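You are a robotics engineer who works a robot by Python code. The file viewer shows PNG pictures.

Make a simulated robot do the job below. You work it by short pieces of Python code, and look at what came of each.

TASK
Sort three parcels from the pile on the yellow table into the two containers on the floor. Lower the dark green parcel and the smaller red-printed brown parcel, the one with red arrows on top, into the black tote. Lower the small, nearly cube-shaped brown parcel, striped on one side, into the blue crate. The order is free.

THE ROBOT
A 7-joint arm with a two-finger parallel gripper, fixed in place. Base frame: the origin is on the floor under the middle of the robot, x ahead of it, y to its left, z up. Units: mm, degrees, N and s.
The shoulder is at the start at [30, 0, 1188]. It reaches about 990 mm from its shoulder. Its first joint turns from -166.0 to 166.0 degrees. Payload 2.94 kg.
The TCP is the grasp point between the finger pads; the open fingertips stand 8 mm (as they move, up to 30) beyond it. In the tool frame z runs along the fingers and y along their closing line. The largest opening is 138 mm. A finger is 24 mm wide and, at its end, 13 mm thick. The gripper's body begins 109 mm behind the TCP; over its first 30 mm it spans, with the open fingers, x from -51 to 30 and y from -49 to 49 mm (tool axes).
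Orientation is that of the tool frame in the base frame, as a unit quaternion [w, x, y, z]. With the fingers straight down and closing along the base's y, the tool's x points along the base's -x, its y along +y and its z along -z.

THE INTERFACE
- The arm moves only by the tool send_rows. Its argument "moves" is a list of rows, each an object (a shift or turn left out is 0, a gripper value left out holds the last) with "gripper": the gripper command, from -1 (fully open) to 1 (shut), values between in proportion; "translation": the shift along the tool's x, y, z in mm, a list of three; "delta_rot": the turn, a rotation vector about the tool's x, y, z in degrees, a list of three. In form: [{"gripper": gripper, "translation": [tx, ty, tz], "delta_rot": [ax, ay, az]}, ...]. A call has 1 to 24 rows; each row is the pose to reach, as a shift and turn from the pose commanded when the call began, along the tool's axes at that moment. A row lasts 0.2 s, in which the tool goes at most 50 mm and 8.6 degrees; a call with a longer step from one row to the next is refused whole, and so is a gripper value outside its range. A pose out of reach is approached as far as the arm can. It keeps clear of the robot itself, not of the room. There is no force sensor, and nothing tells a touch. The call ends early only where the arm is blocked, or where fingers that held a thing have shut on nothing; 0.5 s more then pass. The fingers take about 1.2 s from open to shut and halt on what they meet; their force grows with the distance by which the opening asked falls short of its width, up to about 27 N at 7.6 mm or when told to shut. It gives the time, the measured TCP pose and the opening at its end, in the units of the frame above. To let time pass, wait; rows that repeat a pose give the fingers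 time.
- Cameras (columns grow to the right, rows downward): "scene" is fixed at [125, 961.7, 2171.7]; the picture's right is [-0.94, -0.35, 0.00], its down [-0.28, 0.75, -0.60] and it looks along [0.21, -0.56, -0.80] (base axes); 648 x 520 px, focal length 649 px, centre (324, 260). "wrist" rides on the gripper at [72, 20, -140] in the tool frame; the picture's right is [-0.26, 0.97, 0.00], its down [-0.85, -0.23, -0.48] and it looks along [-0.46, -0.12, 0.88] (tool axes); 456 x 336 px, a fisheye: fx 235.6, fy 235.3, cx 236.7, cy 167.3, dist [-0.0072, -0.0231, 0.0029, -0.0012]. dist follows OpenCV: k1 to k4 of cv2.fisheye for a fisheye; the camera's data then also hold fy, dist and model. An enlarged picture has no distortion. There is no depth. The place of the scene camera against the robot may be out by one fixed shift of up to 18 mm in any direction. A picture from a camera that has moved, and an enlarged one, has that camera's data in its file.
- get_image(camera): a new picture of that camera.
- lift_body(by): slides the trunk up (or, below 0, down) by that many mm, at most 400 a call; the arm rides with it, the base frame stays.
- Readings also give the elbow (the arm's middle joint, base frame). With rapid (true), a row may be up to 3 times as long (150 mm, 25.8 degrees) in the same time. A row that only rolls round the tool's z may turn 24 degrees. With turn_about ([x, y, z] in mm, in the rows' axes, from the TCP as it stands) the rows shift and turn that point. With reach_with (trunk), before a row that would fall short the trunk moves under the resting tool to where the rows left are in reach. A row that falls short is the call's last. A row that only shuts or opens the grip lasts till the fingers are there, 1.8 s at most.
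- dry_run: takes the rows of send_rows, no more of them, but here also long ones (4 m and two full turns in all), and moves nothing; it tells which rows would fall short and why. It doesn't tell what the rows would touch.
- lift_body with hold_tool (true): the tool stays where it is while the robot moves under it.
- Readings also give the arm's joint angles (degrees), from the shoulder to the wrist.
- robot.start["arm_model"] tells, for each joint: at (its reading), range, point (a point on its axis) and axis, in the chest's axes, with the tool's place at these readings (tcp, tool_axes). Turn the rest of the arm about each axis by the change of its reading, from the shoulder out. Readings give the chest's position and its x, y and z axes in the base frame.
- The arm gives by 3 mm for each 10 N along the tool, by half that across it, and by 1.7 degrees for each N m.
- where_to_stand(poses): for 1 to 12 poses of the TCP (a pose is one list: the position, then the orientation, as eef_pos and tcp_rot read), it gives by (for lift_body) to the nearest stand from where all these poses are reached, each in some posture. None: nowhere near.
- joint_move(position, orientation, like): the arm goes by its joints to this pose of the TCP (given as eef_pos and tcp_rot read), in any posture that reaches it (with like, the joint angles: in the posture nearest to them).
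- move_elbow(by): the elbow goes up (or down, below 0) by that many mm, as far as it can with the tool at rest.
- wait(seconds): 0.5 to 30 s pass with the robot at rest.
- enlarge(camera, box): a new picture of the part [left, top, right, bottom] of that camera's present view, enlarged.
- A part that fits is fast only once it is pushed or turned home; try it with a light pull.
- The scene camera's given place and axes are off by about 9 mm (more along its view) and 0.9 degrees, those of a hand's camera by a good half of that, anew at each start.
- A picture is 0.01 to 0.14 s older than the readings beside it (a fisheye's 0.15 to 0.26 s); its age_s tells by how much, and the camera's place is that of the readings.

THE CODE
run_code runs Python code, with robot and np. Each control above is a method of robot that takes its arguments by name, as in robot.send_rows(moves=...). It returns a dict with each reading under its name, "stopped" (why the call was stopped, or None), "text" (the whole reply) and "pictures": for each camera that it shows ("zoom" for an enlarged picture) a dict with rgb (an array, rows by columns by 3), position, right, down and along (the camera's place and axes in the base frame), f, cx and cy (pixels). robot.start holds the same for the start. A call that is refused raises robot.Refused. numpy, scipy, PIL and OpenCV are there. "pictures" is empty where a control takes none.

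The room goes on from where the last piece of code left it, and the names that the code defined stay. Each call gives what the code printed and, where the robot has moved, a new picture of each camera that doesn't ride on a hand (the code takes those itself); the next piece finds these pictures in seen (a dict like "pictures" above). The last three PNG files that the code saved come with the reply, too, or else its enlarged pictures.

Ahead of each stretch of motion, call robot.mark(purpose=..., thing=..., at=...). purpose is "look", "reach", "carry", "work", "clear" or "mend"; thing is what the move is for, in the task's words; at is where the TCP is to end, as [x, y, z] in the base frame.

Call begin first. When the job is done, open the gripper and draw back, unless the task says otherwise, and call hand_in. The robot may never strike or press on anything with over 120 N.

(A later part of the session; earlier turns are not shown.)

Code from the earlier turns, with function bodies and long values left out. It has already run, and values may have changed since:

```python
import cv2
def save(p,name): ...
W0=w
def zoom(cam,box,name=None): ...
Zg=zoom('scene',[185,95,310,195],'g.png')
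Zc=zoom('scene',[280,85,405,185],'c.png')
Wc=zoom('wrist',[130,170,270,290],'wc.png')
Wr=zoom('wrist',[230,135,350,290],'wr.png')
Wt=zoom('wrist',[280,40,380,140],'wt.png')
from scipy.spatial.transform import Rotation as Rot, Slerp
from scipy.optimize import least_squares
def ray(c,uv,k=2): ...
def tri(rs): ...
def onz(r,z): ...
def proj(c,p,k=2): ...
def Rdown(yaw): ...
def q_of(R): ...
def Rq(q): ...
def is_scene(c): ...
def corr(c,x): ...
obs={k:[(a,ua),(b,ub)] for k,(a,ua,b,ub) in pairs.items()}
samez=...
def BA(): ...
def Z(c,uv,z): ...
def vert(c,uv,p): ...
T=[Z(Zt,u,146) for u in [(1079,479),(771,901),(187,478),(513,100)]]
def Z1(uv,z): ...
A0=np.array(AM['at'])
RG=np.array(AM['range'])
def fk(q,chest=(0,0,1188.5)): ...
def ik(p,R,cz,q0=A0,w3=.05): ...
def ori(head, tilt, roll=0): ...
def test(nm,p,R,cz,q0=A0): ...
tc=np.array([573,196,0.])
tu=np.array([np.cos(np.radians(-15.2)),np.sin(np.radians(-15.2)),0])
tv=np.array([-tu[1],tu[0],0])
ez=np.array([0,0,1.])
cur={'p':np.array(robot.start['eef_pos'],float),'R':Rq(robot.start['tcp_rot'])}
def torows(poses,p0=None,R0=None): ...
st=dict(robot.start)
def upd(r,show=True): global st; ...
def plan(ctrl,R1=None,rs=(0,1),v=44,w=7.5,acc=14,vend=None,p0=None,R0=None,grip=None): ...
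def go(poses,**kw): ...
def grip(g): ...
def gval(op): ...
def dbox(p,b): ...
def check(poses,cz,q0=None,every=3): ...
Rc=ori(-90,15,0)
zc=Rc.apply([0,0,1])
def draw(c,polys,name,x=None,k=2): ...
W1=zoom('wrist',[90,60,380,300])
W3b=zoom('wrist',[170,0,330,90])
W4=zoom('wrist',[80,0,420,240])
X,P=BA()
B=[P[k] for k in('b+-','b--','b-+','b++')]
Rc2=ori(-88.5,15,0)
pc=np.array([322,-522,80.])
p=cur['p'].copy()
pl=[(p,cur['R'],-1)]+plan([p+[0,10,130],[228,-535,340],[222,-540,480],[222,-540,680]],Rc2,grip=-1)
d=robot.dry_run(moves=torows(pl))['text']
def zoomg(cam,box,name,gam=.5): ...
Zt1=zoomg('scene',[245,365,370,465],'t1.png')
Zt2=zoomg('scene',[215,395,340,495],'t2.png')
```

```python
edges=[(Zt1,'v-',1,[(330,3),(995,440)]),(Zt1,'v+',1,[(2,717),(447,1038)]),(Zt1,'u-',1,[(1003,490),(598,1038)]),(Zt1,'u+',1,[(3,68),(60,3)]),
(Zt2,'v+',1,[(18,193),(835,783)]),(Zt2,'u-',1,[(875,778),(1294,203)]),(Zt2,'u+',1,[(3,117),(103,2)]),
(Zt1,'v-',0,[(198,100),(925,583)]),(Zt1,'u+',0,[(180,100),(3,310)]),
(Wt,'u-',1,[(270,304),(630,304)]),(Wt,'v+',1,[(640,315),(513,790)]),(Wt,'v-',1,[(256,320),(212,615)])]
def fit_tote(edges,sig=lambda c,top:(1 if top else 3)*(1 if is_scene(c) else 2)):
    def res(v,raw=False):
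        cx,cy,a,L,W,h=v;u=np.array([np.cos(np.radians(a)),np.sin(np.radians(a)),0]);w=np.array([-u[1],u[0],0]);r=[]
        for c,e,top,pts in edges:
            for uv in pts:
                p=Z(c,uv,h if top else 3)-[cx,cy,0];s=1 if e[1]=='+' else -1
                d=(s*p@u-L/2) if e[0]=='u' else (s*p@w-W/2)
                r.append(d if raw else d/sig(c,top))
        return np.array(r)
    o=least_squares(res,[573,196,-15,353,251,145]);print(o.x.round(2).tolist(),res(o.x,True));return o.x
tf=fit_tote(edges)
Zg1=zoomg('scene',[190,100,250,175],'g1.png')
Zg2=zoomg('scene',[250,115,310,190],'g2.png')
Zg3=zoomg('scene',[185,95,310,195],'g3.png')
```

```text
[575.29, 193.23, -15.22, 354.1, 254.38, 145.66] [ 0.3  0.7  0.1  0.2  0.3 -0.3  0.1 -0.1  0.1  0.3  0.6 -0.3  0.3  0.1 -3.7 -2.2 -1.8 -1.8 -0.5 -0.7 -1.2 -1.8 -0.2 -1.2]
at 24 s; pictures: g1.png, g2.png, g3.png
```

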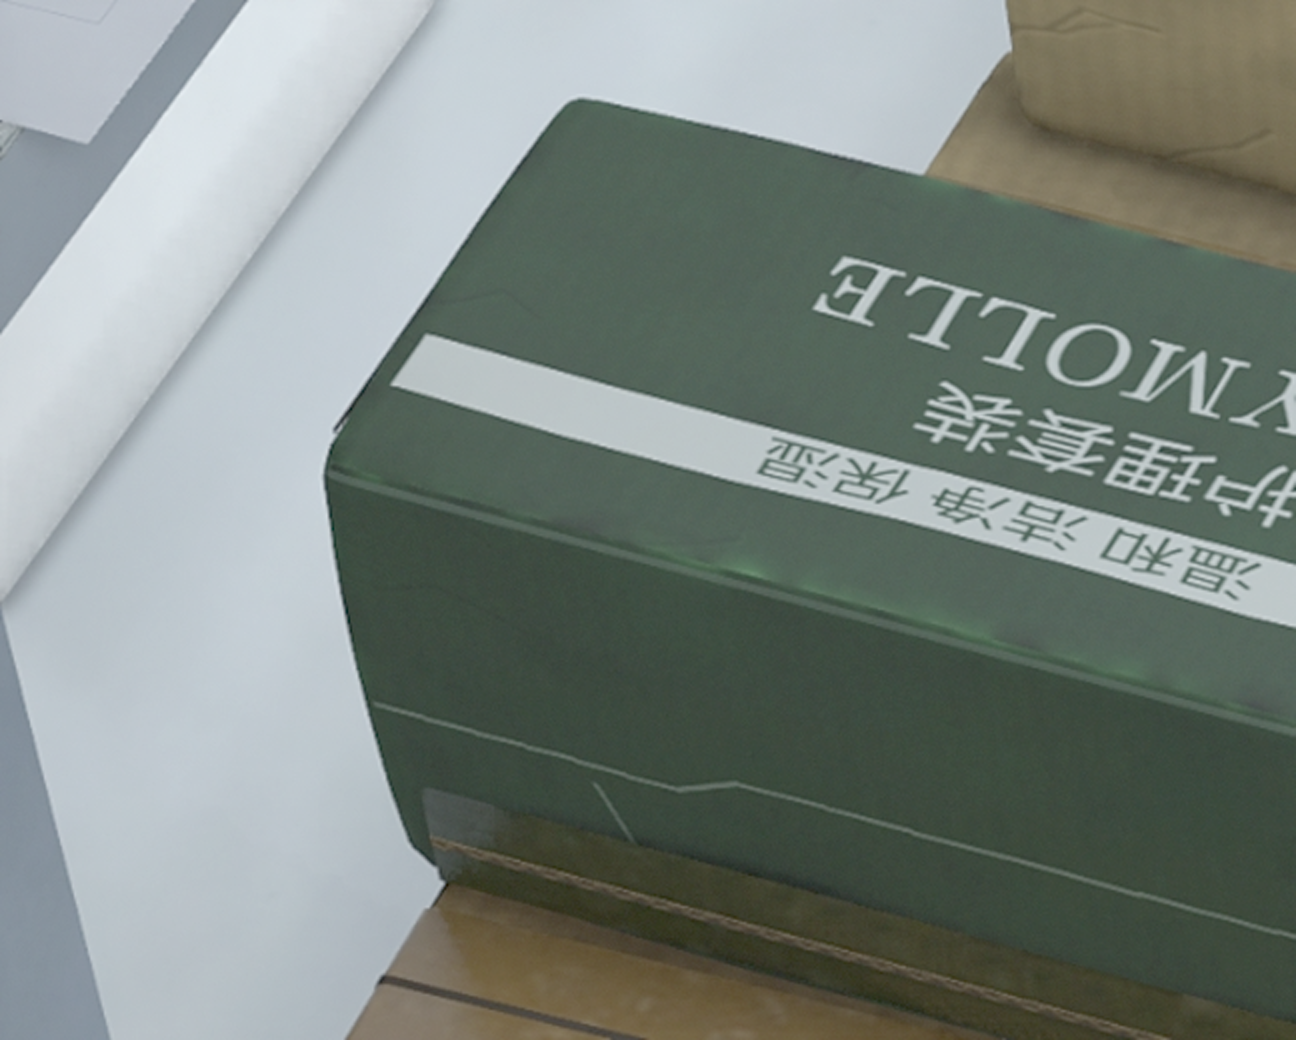

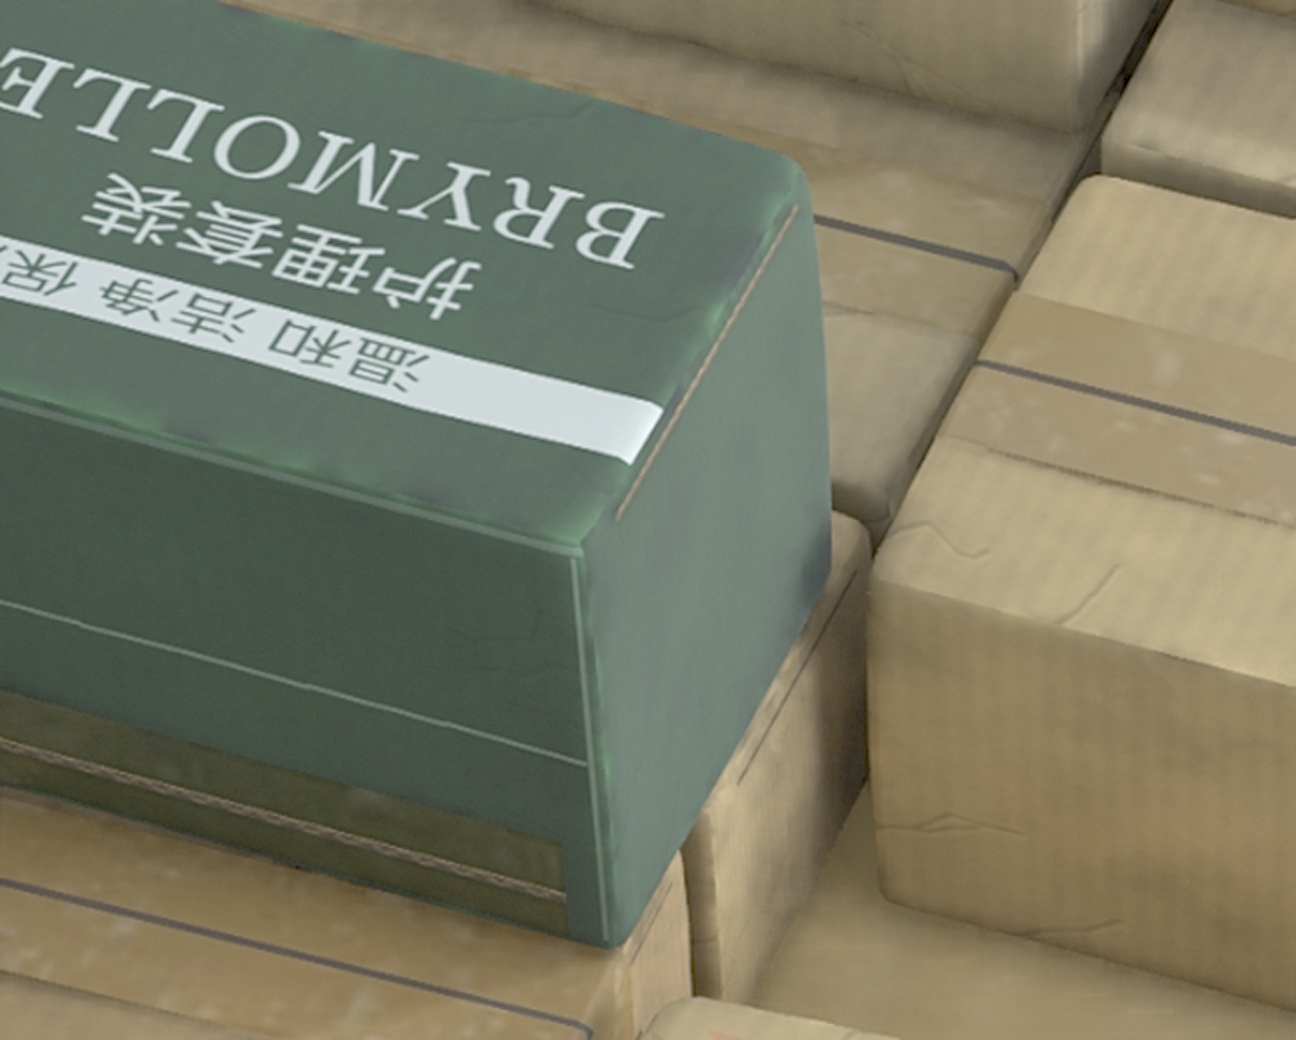

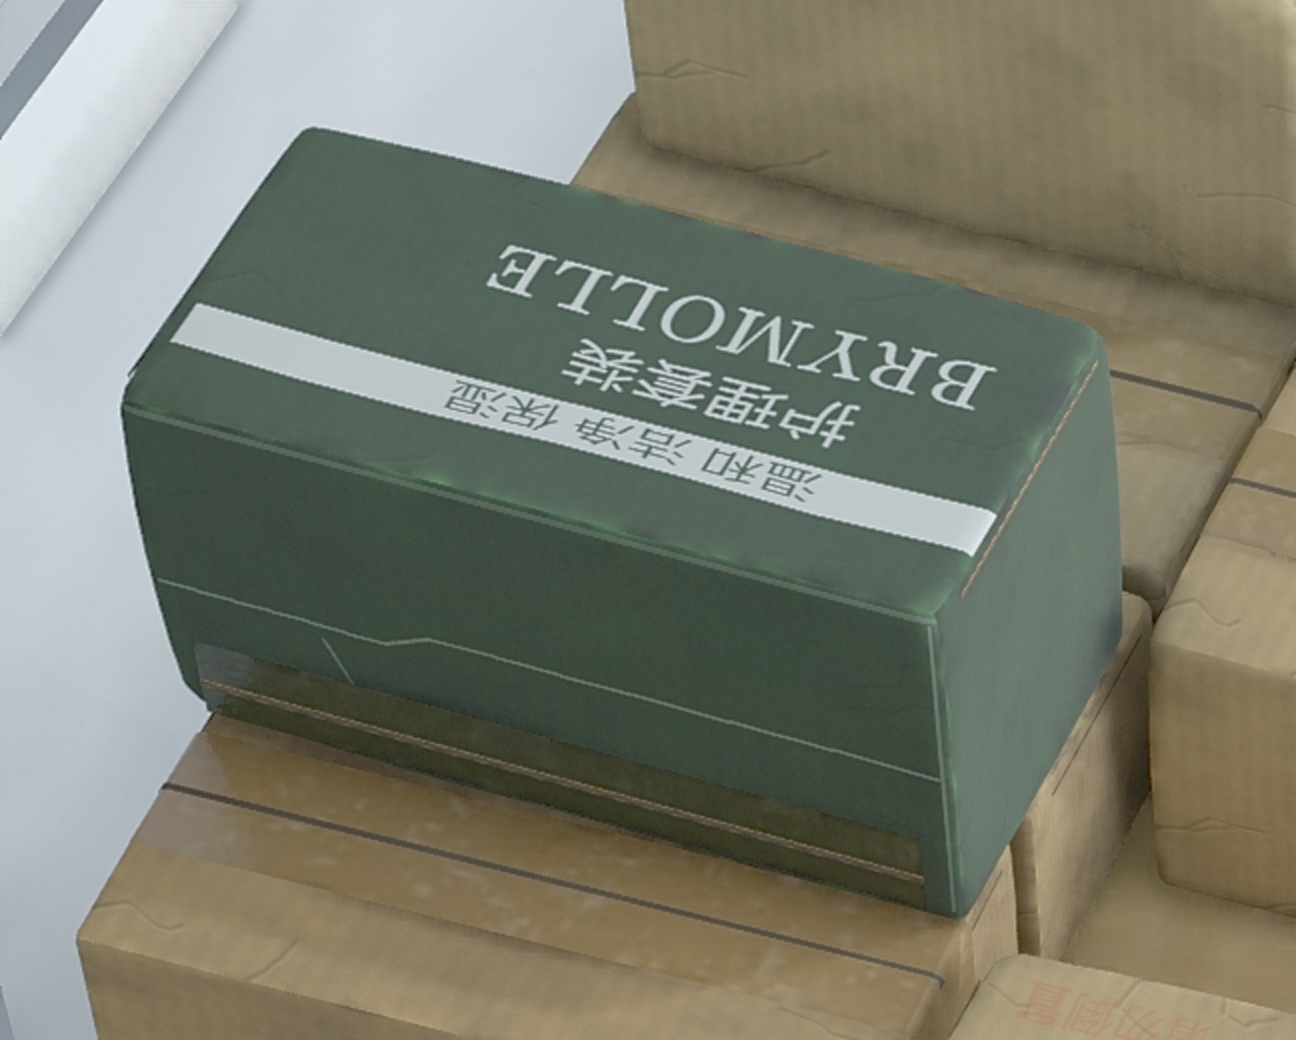

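```python
G=[Z(Zg,u,913) for u in [(307,122),(1108,327),(940,622),(117,402)]];print(np.array(G),np.mean(G,0))
Rg=ori(0,35,180);zg=Rg.apply([0,0,1]);gg=np.array([817,-257,878.]);pre=gg-zg*95
robot.mark(purpose='reach',thing='dark green parcel',at=gg.tolist())
upd(robot.lift_body(by=260))
pl=plan([[330,-430,1010],pre-zg*110,pre],Rg,rs=(0,.88),grip=-1)
print(len(pl));check(pl,st['chest position'][2])
d=robot.dry_run(moves=torows(pl[:24]))['text'];print(d); assert 'every row' in d
d=robot.dry_run(moves=torows(pl[::2]+[pl[-1],(gg,Rg),(gg+[-5,0,40],Rg)]))['text'];print(d); assert 'every row' in d
go(pl)
W7=zoomg('wrist',[60,10,400,300],'w1.png',.7); draw(W7,[G],'w1.png')
Z7=zoom('scene',[180,40,380,200]); draw(Z7,[G],'z1.png')
```

```text
[[ 939.7 -318.3  913. ]
 [ 696.7 -317.3  913. ]
 [ 695.9 -196.2  913. ]
 [ 937.9 -197.2  913. ]] [ 817.6 -257.2  913. ]
time_s: 27.5
eef_pos: [224.2, -541.8, 940.4]
tcp_rot: [0.093, 0.694, 0.709, -0.089]
opening: 138.2
joint angles: [54.9, 27.5, -17.5, 94.3, 4.7, 45.3, 16.3]
elbow: [132.9, -167.3, 1351.1]
trunk travel left (down, up): [-268.0, 186.0]
chest position: [-1.5, -0.5, 1047.5]
chest axes: [[1.0, 0.0, 0.0], [0.0, 1.0, 0.0], [0.0, 0.0, 1.0]]
20
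0 [ 229.  -536.8  943.5] [67.2 26.2 -0.1 94.4 -6.9 45.9 26.3] e0.0 clear up/fore/hand 418 382 192
3 [ 296.1 -476.   978. ] [59.7 22.3  0.  93.6 -2.8 54.1 42.6] e0.0 clear up/fore/hand 418 378 175
6 [ 385.3 -413.1 1006.8] [51.9 21.9  0.  89.2  6.1 60.7 65.5] e0.0 clear up/fore/hand 418 377 142
9 [ 471.3 -364.7 1022.9] [45.7 23.3  0.  85.8 14.9 60.1 87.6] e0.0 clear up/fore/hand 418 372 133
12 [ 566.  -320.1 1030.9] [ 38.4  26.   -0.   82.9  22.1  53.3 110.4] e0.0 clear up/fore/hand 418 365 171
15 [ 681.3 -274.5 1015. ] [ 29.   34.   -0.   75.8  24.2  42.4 134.6] e0.0 clear up/fore/hand 417 355 190
18 [ 758.2 -257.1  961.7] [ 24.2  46.8  -0.   62.7  21.5  40.  143. ] e0.0 clear up/fore/hand 396 321 137
19 [ 762.5 -257.   955.8] [ 24.   47.9  -0.   61.7  21.4  39.8 143.2] e0.0 clear up/fore/hand 394 317 131
every row is in reach
every row is in reach
time_s: 32.0
eef_pos: [763.5, -257.7, 953.4]
tcp_rot: [0.0, 0.954, 0.001, 0.299]
opening: 138.2
joint angles: [15.0, 49.0, -17.7, 62.0, 39.8, 43.2, 133.8]
elbow: [312.0, -85.6, 1260.2]
joints allow a turn about the tool's z of: [40.0, -350.0]
trunk travel left (down, up): [-268.0, 186.0]
chest position: [-1.5, -0.5, 1047.5]
chest axes: [[1.0, 0.0, 0.0], [0.0, 1.0, 0.0], [0.0, 0.0, 1.0]]
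{'position': array([ 125. ,  961.7, 2171.7]), 'right': array([-0.9, -0.3,  0. ]), 'down': array([-0.3,  0.8, -0.6]), 'along': array([ 0.2, -0.6, -0.8]), 'f': 2101.5, 'cx': 466.6, 'cy': 713.6, 'age_s': 0.125} (520, 648, 3)
at 32 s; pictures: scene, w1.png, z1.png
```

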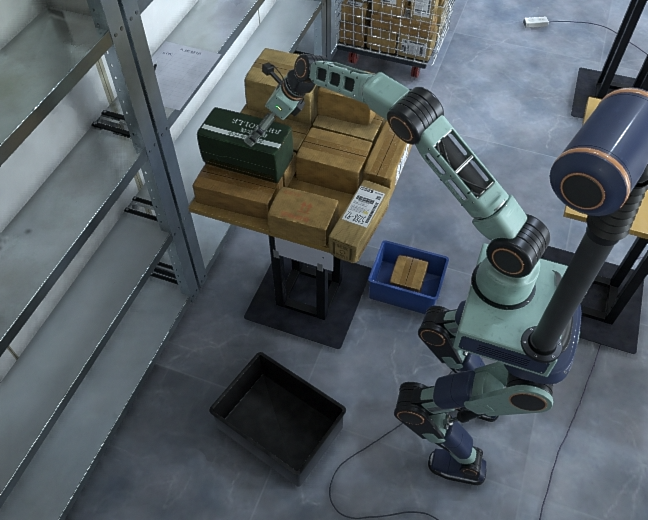

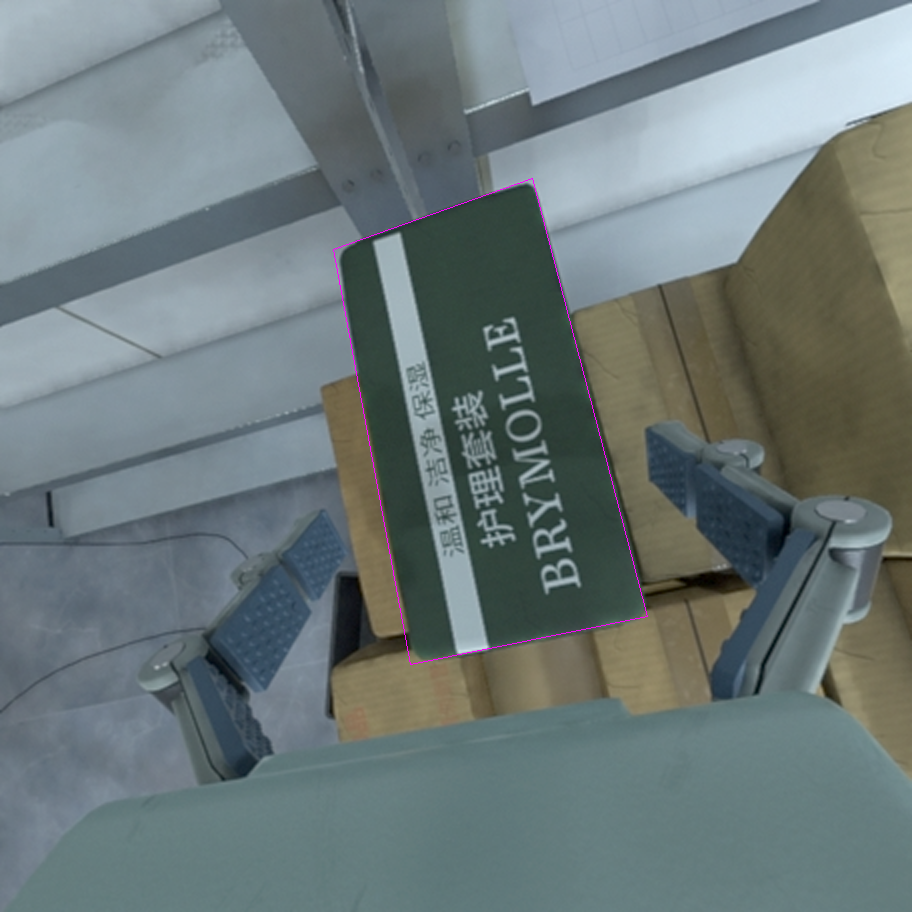

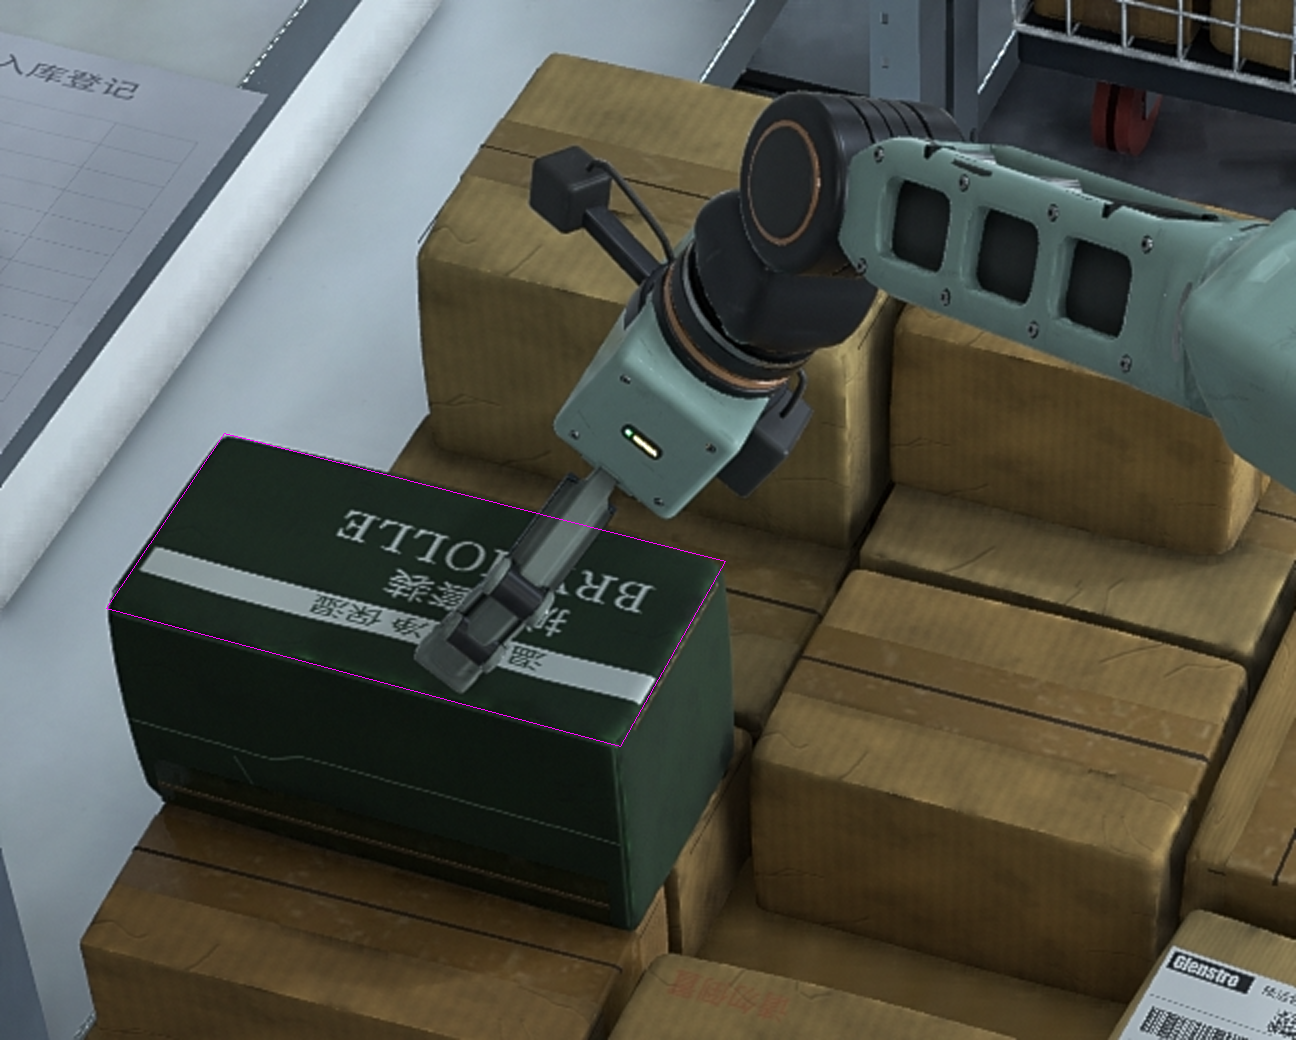

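```python
W7a=zoomg('wrist',[165,60,305,170],'wa.png',.7)
W7b=zoomg('wrist',[195,205,335,300],'wb.png',.7)
```

```text
at 32 s; pictures: wa.png, wb.png
```

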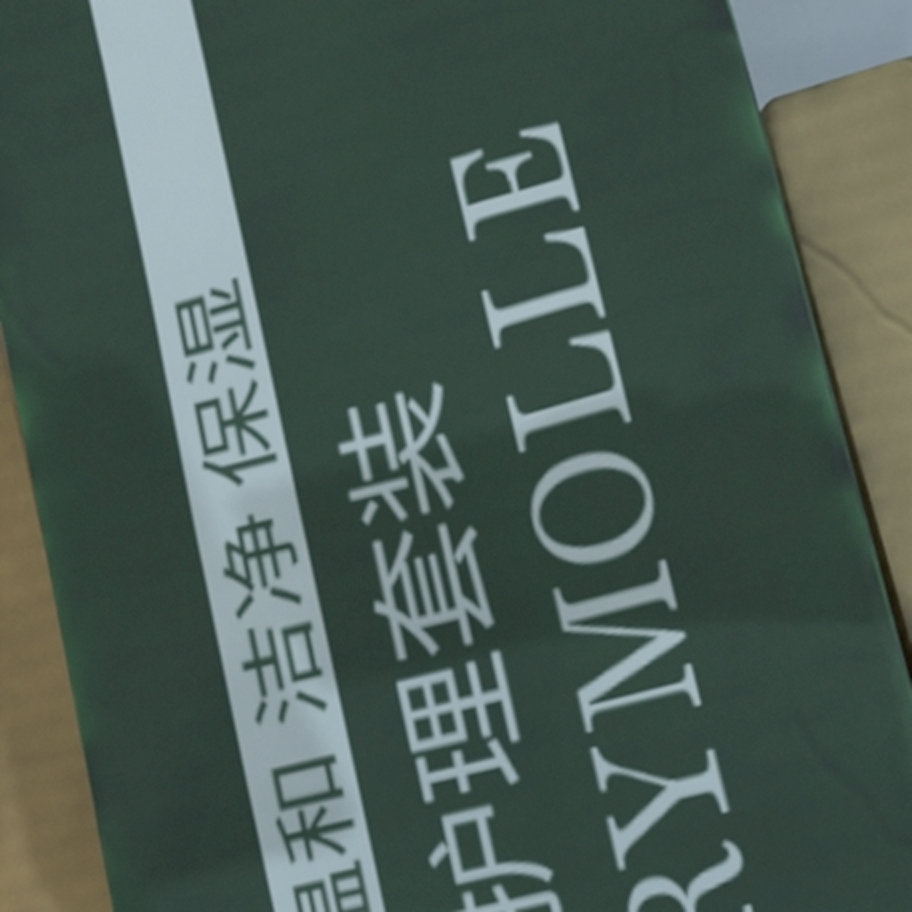

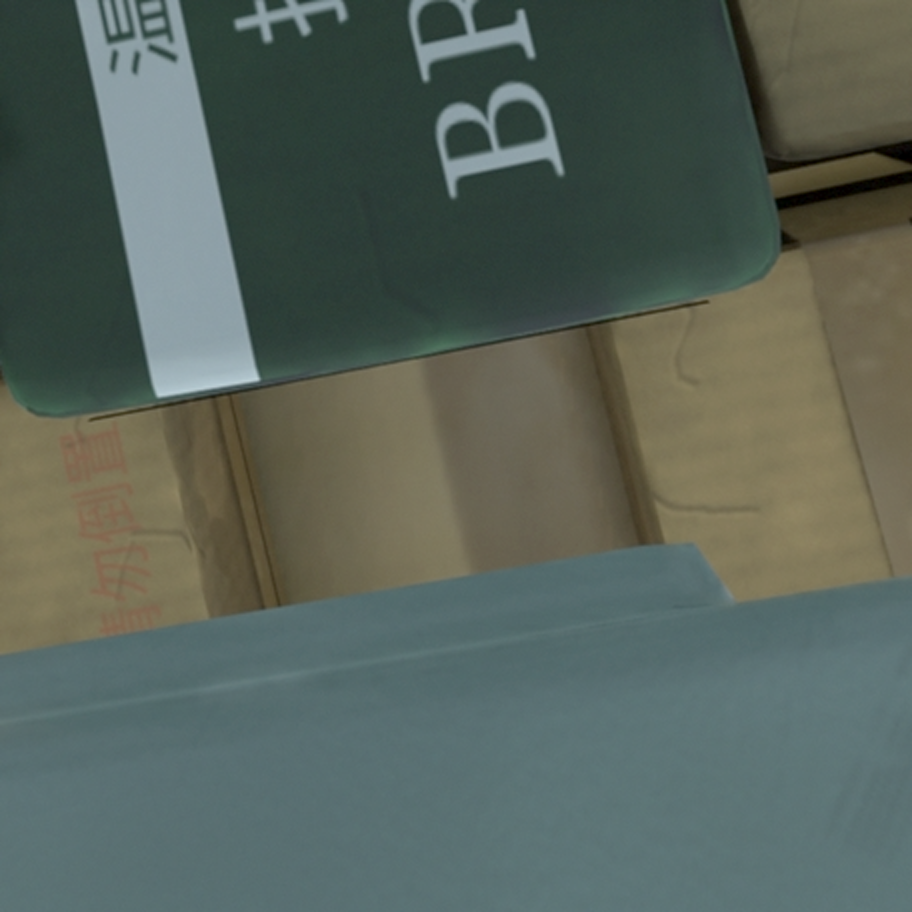

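```python
obs['g1']+=[(W7b,(259,380))];obs['g2']+=[(W7b,(157,397))]
obs['g3']=[(Zg1,(427,334)),(W7,(400,233))];obs['g4']=[(Zg1,(391,384)),(W7,(373,241))]
obs['gB1']=[(Zg2,(664,213)),(W7b,(564,177))];obs['gB2']=[(Zg2,(634,268)),(W7b,(452,199))]
obs['gE1']=[(Zg1,(838,256)),(W7a,(558,121))];obs['gE2']=[(Zg1,(812,311)),(W7a,(450,159))]
obs['gl1']=[(Zg2,(797,208)),(W7b,(708,302)),(Wr,(196,723))];obs['gl2']=[(Zg2,(617,519)),(W7b,(90,419)),(Wr,(421,684))]
obs['sup3']=[(Zg,(941,978)),(Wr,(432,472))]
X,P=BA()
print('far line end',Z(Zg1,(333,432),P['gl2'][2]))
print('sides',[Z(W7a,u,908) for u in [(0,315),(110,910),(728,2),(910,680)]])
W7c=zoomg('wrist',[140,5,300,90],'wa.png',.7)
```

```text
cost 18.11058709501328 x [-3.29, 0.8, 4.56, -0.17, 0.16, 0.23, 2.05, -0.25, -0.34, -0.24, 0.06, -0.02]
c_t+ [ 581.7 -320.8  931. ] [0.5 0.6 1. ] [[-1.0, -2.0], [0.0, -2.0], [-1.0, -1.0]]
c_t- [ 581.7 -459.7  932.4] [0.6 1.1 1.1] [[-1.0, -1.0], [-1.0, -1.0], [-1.0, -1.0]]
c-+ [ 523.8 -320.6  933.8] [2.  2.4 3.1] [[-0.0, -0.0], [0.0, -0.0]]
c-- [ 522.7 -457.6  932.2] [2.5 4.1 4.1] [[0.0, 0.0], [-0.0, 0.0]]
c+- [ 639.  -458.6  929.3] [2.7 3.6 3.6] [[-0.0, -2.0], [1.0, -2.0]]
c++ [ 639.4 -324.5  928.4] [2.3 2.6 3.1] [[1.0, 5.0], [-3.0, 6.0]]
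ra1 [ 597.1 -158.4  800.3] [0.7 0.8 1.3] [[-0.0, 0.0], [-0.0, 0.0]]
ra2 [ 578.7 -159.   799.5] [0.7 0.8 1.3] [[0.0, 0.0], [0.0, 1.0]]
rb1 [ 604.6 -119.4  798.8] [0.7 0.8 1.3] [[0.0, -1.0], [1.0, 0.0]]
rb2 [ 569.6 -120.1  800.9] [0.7 0.8 1.3] [[-1.0, -0.0], [-1.0, -1.0]]
l1 [ 468.3 -267.5  801.7] [0.7 0.9 1.4] [[0.0, 0.0], [-0.0, 0.0]]
l2 [ 478.8 -132.6  801.3] [0.7 0.7 1.3] [[-0.0, -1.0], [0.0, -1.0]]
l3 [ 404.8 -127.1  801.8] [0.6 0.6 1.2] [[0.0, 0.0], [-0.0, 0.0]]
g1 [ 696.7 -238.2  912.9] [0.4 0.4 1. ] [[-0.0, 1.0], [-0.0, 2.0], [0.0, 0.0]]
g2 [ 697.  -222.   912.4] [0.4 0.4 0.9] [[-0.0, 0.0], [1.0, 1.0], [1.0, 0.0]]
b+- [ 449.6 -614.7  127.8] [1.2 1.4 2.2] [[-0.0, 1.0], [-1.0, -3.0], [4.0, -0.0], [-1.0, 2.0]]
b-- [ 201.  -622.1  128. ] [1.3 1.7 2.2] [[1.0, 2.0], [-1.0, 3.0]]
b-+ [ 196.7 -431.4  127.8] [0.9 0.8 2.1] [[-4.0, 0.0], [0.0, 1.0], [-3.0, 1.0], [-2.0, 1.0]]
b++ [ 446.9 -424.2  127.6] [1.3 0.9 1.9] [[0.0, -1.0], [3.0, -2.0], [1.0, 1.0]]
bf [ 450.3 -616.8    1.6] [1.4 2.2 3.8] [[1.0, -2.0], [-3.0, -1.0], [3.0, -3.0], [-4.0, -3.0]]
t-- [371.9 119.1 144.6] [1.6 1.7 3.3] [[1.0, -1.0], [1.0, 1.0]]
t-+ [436.9 359.8 144.8] [1.7 1.7 3.2] [[0.0, 1.0], [-1.0, 0.0]]
sup [ 485.  -366.3  818.4] [0.8 1.1 1.6] [[0.0, 1.0], [-1.0, 1.0]]
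sup2 [ 682.3 -366.4  817.3] [0.9 1.5 1.9] [[-0.0, -1.0], [-1.0, -1.0]]
g3 [ 933.2 -238.5  913.9] [1.1 1.1 1.4] [[0.0, 0.0], [-0.0, -0.0]]
g4 [ 933.1 -222.   914.5] [1.  1.1 1.4] [[-0.0, -0.0], [0.0, 0.0]]
gB1 [ 717.4 -289.5  914.7] [0.4 0.4 1. ] [[1.0, -0.0], [-0.0, -0.0]]
gB2 [ 717.4 -272.8  914.1] [0.4 0.4 1. ] [[-1.0, 0.0], [0.0, 0.0]]
gE1 [ 864.3 -289.8  913.1] [0.8 0.5 1.2] [[2.0, 1.0], [-0.0, -1.0]]
gE2 [ 862.7 -272.6  913.5] [0.8 0.5 1.1] [[-1.0, -1.0], [0.0, 1.0]]
gl1 [ 694.9 -305.8  909.3] [0.4 0.4 0.9] [[2.0, -1.0], [-1.0, -1.0], [0.0, 0.0]]
gl2 [ 695.  -209.8  909.4] [0.4 0.4 0.9] [[-0.0, 0.0], [-0.0, 0.0], [-1.0, 0.0]]
sup3 [ 695.2 -178.4  793.1] [0.9 1.  1.5] [[0.0, 0.0], [-0.0, 1.0]]
far line end [ 940.9 -209.9  909.4]
sides [array([ 862.5, -195.3,  908. ]), array([ 763.1, -195. ,  908. ]), array([ 878.1, -319.5,  908. ]), array([ 768.9, -319.7,  908. ])]
at 32 s; pictures: wa.png
```

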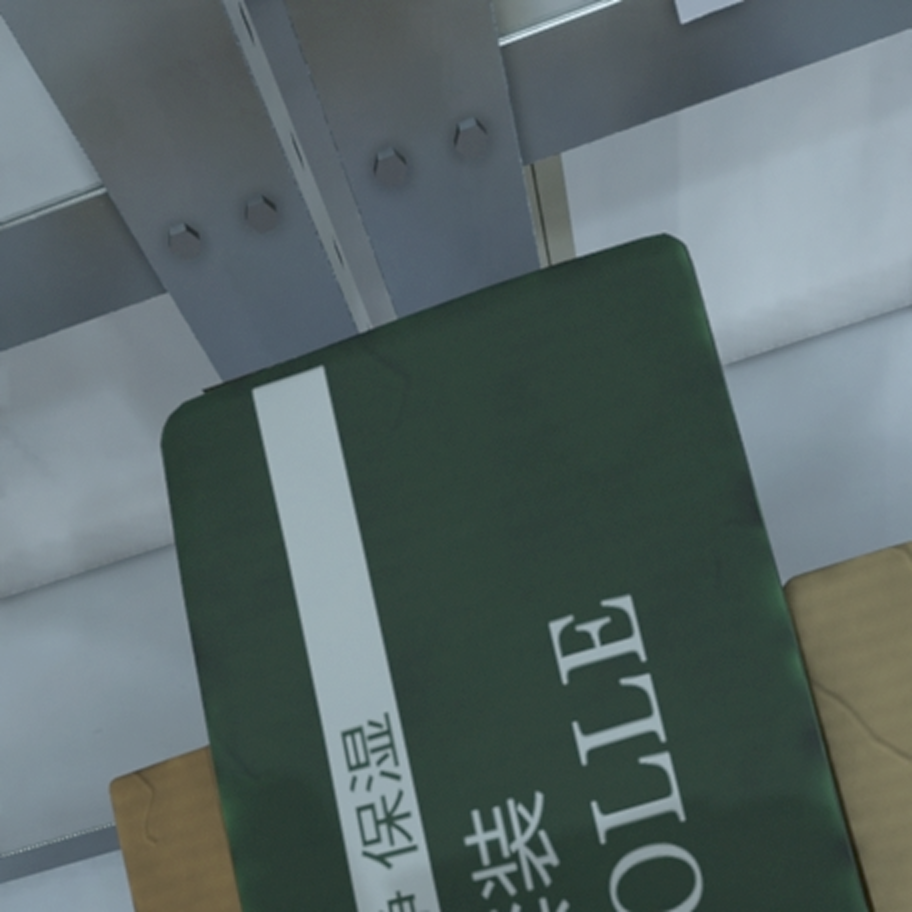

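```python
obs['g3'][1]=(W7c,(323,366));obs['g4'][1]=(W7c,(252,389));obs['gl3']=[(Zg1,(333,432)),(W7c,(203,389))]
gg=np.array([817.5,-257.4,879.])
go(plan([gg],Rg,v=28,acc=9)+[(gg,Rg,1)])
W8=zoomg('wrist',[60,0,400,330],'w1.png',.7); draw(W8,[G],'w1.png')
Z8=zoomg('scene',[185,80,335,200],'z1.png',.7); draw(Z8,[G]+[[P[k]] for k in('g1','g2','g3','g4')],'z1.png')
```

```text
time_s: 34.8
eef_pos: [815.9, -257.8, 880.6]
tcp_rot: [0.002, 0.954, 0.0, 0.301]
opening: 121.9
joint angles: [15.5, 64.1, -17.9, 44.9, 40.1, 43.7, 138.5]
elbow: [350.2, -102.3, 1174.5]
joints allow a turn about the tool's z of: [40.0, -340.0]
trunk travel left (down, up): [-268.0, 186.0]
chest position: [-1.5, -0.5, 1047.5]
chest axes: [[1.0, 0.0, 0.0], [0.0, 1.0, 0.0], [0.0, 0.0, 1.0]]
at 35 s; pictures: scene, w1.png, z1.png
```

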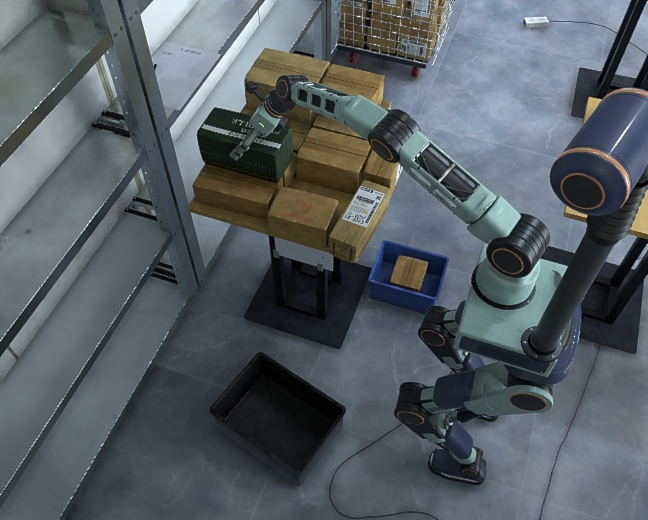

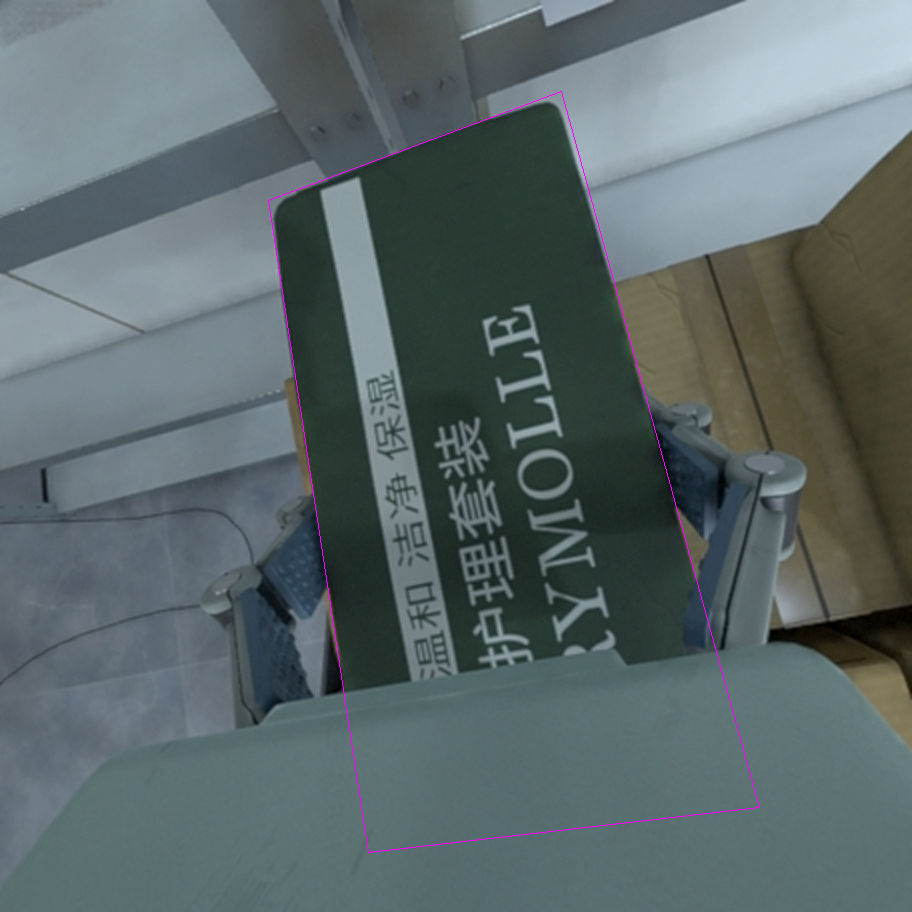

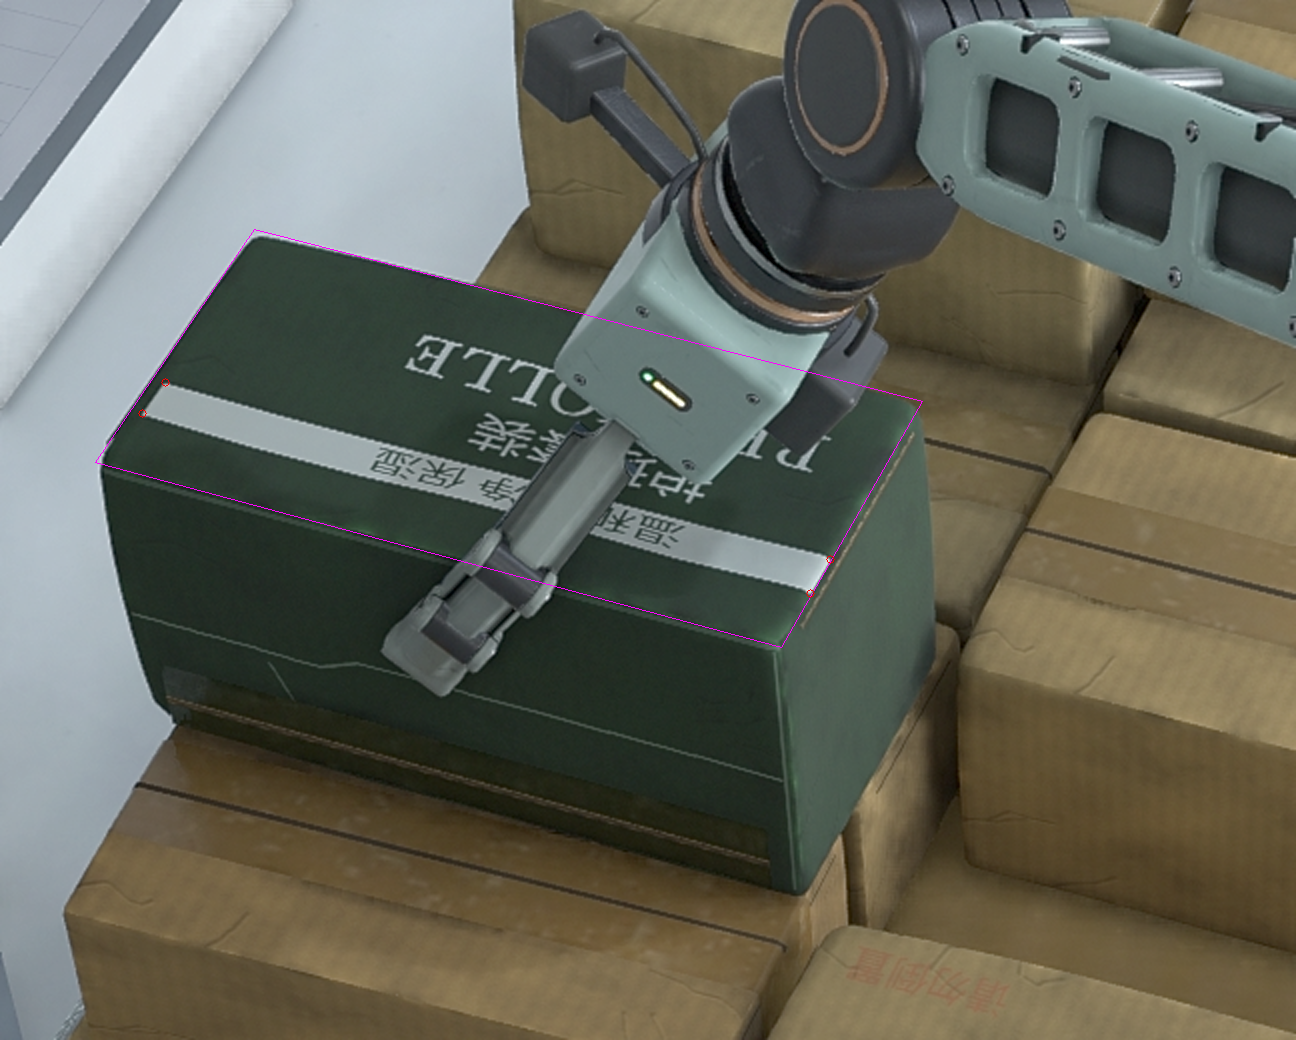

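```python
def camM(c): return np.array([c['right'],c['down'],c['along']]).T
R_s=Rq(robot.start['tcp_rot']); Mtc=R_s.inv().as_matrix()@camM(W0); ptc=R_s.inv().apply(W0['position']-np.array(robot.start['eef_pos']))
def toolpose(c):
    R=Rot.from_matrix(camM(c)@Mtc.T); return c['position']-R.apply(ptc),R
pt8,Rt8=toolpose(W8);print(pt8,(Rt8*Rg.inv()).as_rotvec(degrees=True).round(2).tolist())
def jac(q,cz):
    p,R,_=fk(q,(0,0,cz));J=np.zeros((6,7))
    for i in range(7):
        qq=q.copy();qq[i]+=.01;p2,R2,_=fk(qq,(0,0,cz));J[:,i]=np.r_[p2-p,(R2*R.inv()).as_rotvec(degrees=True)]/.01
    return p,R,J
def sim(poses,q,cz,k=0,qh=None,Wt_=np.ones(7),sub=3):
    q=np.array(q,float);out=[]
    for ps in poses:
        for j in range(sub,0,-1):
            p,R,J=jac(q,cz);e=np.r_[ps[0]-p,(ps[1]*R.inv()).as_rotvec(degrees=True)]/j
            Jp=np.diag(Wt_)@np.linalg.pinv(J@np.diag(Wt_));dq=Jp@e
            if k: dq+=(np.eye(7)-Jp@J)@(qh-q)*k/sub
            q=q+dq
        out.append(q.copy())
    return out
p_s=np.array(robot.start['eef_pos']);prc=np.array([582,-390,896.])-zc*85;p1=np.array([583.4,-389.6,894.4]);p3=np.array([320.5,-519.4,77.9])
hist=[(plan([prc-zc*80,prc],Rc,rs=(0,.9),p0=p_s,R0=R_s),A0,1188.8,[16.6,54,-21.9,66.8,5.4,54.2,58.3]),
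(plan([p1+[0,6,100],[430,-410,995],[228,-520,985],[230,-540,800],[232,-540,650]],Rc,p0=p1,R0=Rc),[19.5,63.2,-20.7,63.3,6.8,48,58],1188.8,[60.3,78.7,-8.8,82,14.3,6.2,15]),
(plan([[322,-522,252],[322,-522,190],pc],Rc2,rs=(0,.4),v=35,vend=5,p0=np.array([233.1,-540.1,248.7]),R0=Rc),[60.8,78.5,-8,82.2,7.8,6.1,20.8],787.5,[50.9,113.1,-16.3,36,13.3,19.7,33.2]),
(plan([p3+[0,10,130],[228,-535,340],[222,-540,480],[222,-540,680]],Rc2,p0=p3,R0=Rc2),[50.9,113.1,-16.3,36,13.3,19.7,33.2],787.5,[54.5,27.5,-18,94.3,5,45.3,16.1]),
(plan([[330,-430,1010],pre-zg*110,pre],Rg,rs=(0,.88),p0=np.array([224.2,-541.8,940.4]),R0=Rc2),[54.9,27.5,-17.5,94.3,4.7,45.3,16.3],1047.5,[15,49,-17.7,62,39.8,43.2,133.8])]
for pl_,q0,cz,qe in hist:
    print('real',np.array(qe));print(' mn ',sim(pl_,q0,cz)[-1]);print(' k  ',sim(pl_,q0,cz,.1,A0)[-1]);print(' k0 ',sim(pl_,q0,cz,.1,RG.mean(1))[-1])
```

```text
[ 815.5 -257.3  880.9] [-0.23, 0.18, 0.21]
real [ 16.6  54.  -21.9  66.8   5.4  54.2  58.3]
 mn  [ 16.8  53.9 -21.5  67.2   5.1  53.6  58.6]
 k   [ 15.2  54.5 -24.6  67.2   8.3  53.7  56.8]
 k0  [ 15.1  54.5 -24.8  67.2   8.5  53.7  56.7]
real [60.3 78.7 -8.8 82.  14.3  6.2 15. ]
 mn  [60.3 78.5 -8.8 81.9 12.4  6.6 16.8]
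 k   [ 58.5  78.9 -11.2  81.9  28.7   7.2   2.5]
 k0  [59.7 78.6 -9.5 81.9 17.5  6.7 12.3]
real [ 50.9 113.1 -16.3  36.   13.3  19.7  33.2]
 mn  [ 51.  113.  -16.4  35.5  12.7  20.4  34. ]
 k   [ 48.7 113.8 -22.6  35.5  25.6  21.1  27.8]
 k0  [ 50.4 113.2 -17.8  35.5  15.8  20.5  32.4]
real [ 54.5  27.5 -18.   94.3   5.   45.3  16.1]
 mn  [ 57.2  26.8 -14.2  95.1   2.   44.6  18.1]
 k   [ 46.   28.9 -29.4  95.1  12.9  45.4  10. ]
 k0  [ 50.8  27.8 -22.8  95.1   8.   44.9  13.6]
real [ 15.   49.  -17.7  62.   39.8  43.2 133.8]
 mn  [ 15.6  48.8 -16.5  61.7  38.6  43.1 134.6]
 k   [ 13.2  49.4 -21.3  61.7  43.3  44.4 132.5]
 k0  [ 14.2  49.1 -19.2  61.7  41.3  43.8 133.4]
at 35 s; pictures: none, as the robot has not moved
```

```python
import io,contextlib
with contextlib.redirect_stdout(io.StringIO()): X,P=BA()
print(P['gl2'],P['gl3'])
tf=fit_tote(edges)
def settote(tf):
    global tc,tu,tv,ta,tL,tW,tH,T
    tc=np.array([tf[0],tf[1],0]);ta,tL,tW,tH=tf[2:];tu=np.array([np.cos(np.radians(ta)),np.sin(np.radians(ta)),0]);tv=np.array([-tu[1],tu[0],0])
    T=[tc+tu*a*tL/2+tv*b*tW/2+ez*tH for a,b in((-1,-1),(-1,1),(1,1),(1,-1))]
settote(tf)
corner=([400,-680,695],[955,-55,805])
def clear(q,cz):
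    p,R,pts=fk(q,(0,0,cz))
    seg=lambda a,b:min(dbox(a+(b-a)*t,corner) for t in np.linspace(0,1,20))
    return np.array([dbox(pts[3],corner),seg(pts[4],pts[5]),seg(pts[5],p)]),pts[3]
Rg2=ori(ta+90,35,180); pg=tc-tu*81.5
def trial(ctrl,rs,verbose=False):
    pl=plan(ctrl,Rg2,rs=rs);qs=sim(pl,st['joint angles'],1047.5)
    c1=np.min([clear(q,1047.5)[0] for q in qs[6:]],0)
    c2=np.min([clear(qs[-1],z)[0] for z in np.linspace(1047,780,12)],0)
    pl2=plan([pg+ez*(pl[-1][0][2]-268),pg+ez*90],Rg2,p0=pl[-1][0]-ez*268,R0=Rg2,v=15);q2=sim(pl2,qs[-1],779.5)
    c3=np.min([clear(q,779.5)[0] for q in q2],0)
    print(len(pl),rs,qs[-1],clear(qs[-1],779.5)[1],q2[-1],clear(q2[-1],779.5)[1],c1,c2,c3)
    if verbose:
        for ps,q in zip(pl,qs):
            cs=[ps[0]+(ps[1]*Rg.inv()).apply([a,b,c]) for a in(-123,0,123) for b in(-63,63) for c in(-88,-25,35)]
            print(ps[0],q,'parcel clear %.0f'%min(dbox(c,([380,-680,695],[955,-55,805])) for c in cs),'xmax %.0f'%max(c[0] for c in cs))
    return pl
p=cur['p'].copy()
for rs in ((.1,.6),(.3,.9),(.55,1)):
    trial([p+[-8,0,95],[690,-60,985],[560,230,960],pg+ez*720,pg+ez*530],rs)
    trial([p+[-8,0,95],[780,0,960],[700,260,930],pg+[80,20,700],pg+ez*530],rs)
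```

```text
[ 695.  -209.8  909.6] [ 941.1 -209.9  910.3]
[574.63, 193.05, -15.19, 353.68, 254.06, 146.72] [ 0.2  0.7  0.1  0.2  0.3 -0.3  0.1 -0.2  0.1  0.3  0.5 -0.3  0.3  0.1 -3.4 -1.9 -1.5 -1.4 -0.3 -0.3 -1.2 -1.5 -0.1 -1.2]
26 (0.1, 0.6) [22.6 86.8 35.2 97.1 53.3 -0.4 32.5] [ 370.8 -120.7  772. ] [ 13.4 110.5  28.4  65.4  50.6  10.6  31.7] [351.5 -60.1 625.2] [236.8  68.6 118.8] [ 29.2   0.  118.8] [ 29.2  22.3 247.1]
26 (0.1, 0.6) [22.6 86.7 35.1 97.1 41.3 -0.3 44.5] [ 370.9 -120.3  772.3] [ 15.5 111.6  31.2  65.4  37.7   9.   41.3] [346.9 -69.5 619.7] [237.1  68.8 118.8] [ 29.1   0.  118.8] [ 29.1  22.1 247.1]
26 (0.3, 0.9) [22.5 86.7 35.1 97.1 32.9 -0.3 53. ] [ 371.  -120.1  772.5] [ 16.7 112.3  32.8  65.4  28.5   8.3  48.6] [344.  -74.7 616.4] [237.3  68.9 118.8] [ 29.    0.  118.8] [ 29.   22.  247.1]
26 (0.3, 0.9) [22.5 86.6 35.  97.1 18.6 -0.2 67.4] [ 371.1 -119.9  772.7] [ 18.3 113.3  35.   65.4  13.1   7.6  61.3] [339.5 -81.8 611.3] [237.4  69.  118.8] [ 28.9   0.  118.8] [ 28.9  21.9 247.1]
27 (0.55, 1) [ 22.   86.3  34.4  97.1 -69.4  -0.6 156. ] [ 372.1 -117.1  774.7] [ 29.8 123.   52.1  65.4 -72.5  16.  125.5] [ 295.4 -121.1  565.8] [239.4  70.2 118.8] [ 27.9   0.  118.8] [ 28.1  20.6 247.1]
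27 (0.55, 1) [ 22.3  86.5  34.8  97.1 -33.8  -0.3 119.9] [ 371.4 -119.   773.4] [ 24.  117.5  43.2  65.4 -42.7   9.5 107. ] [ 320.6 -104.   591. ] [238.1  69.4 118.8] [ 28.6   0.  118.8] [ 28.6  21.5 247.1]
at 35 s; pictures: none, as the robot has not moved
```

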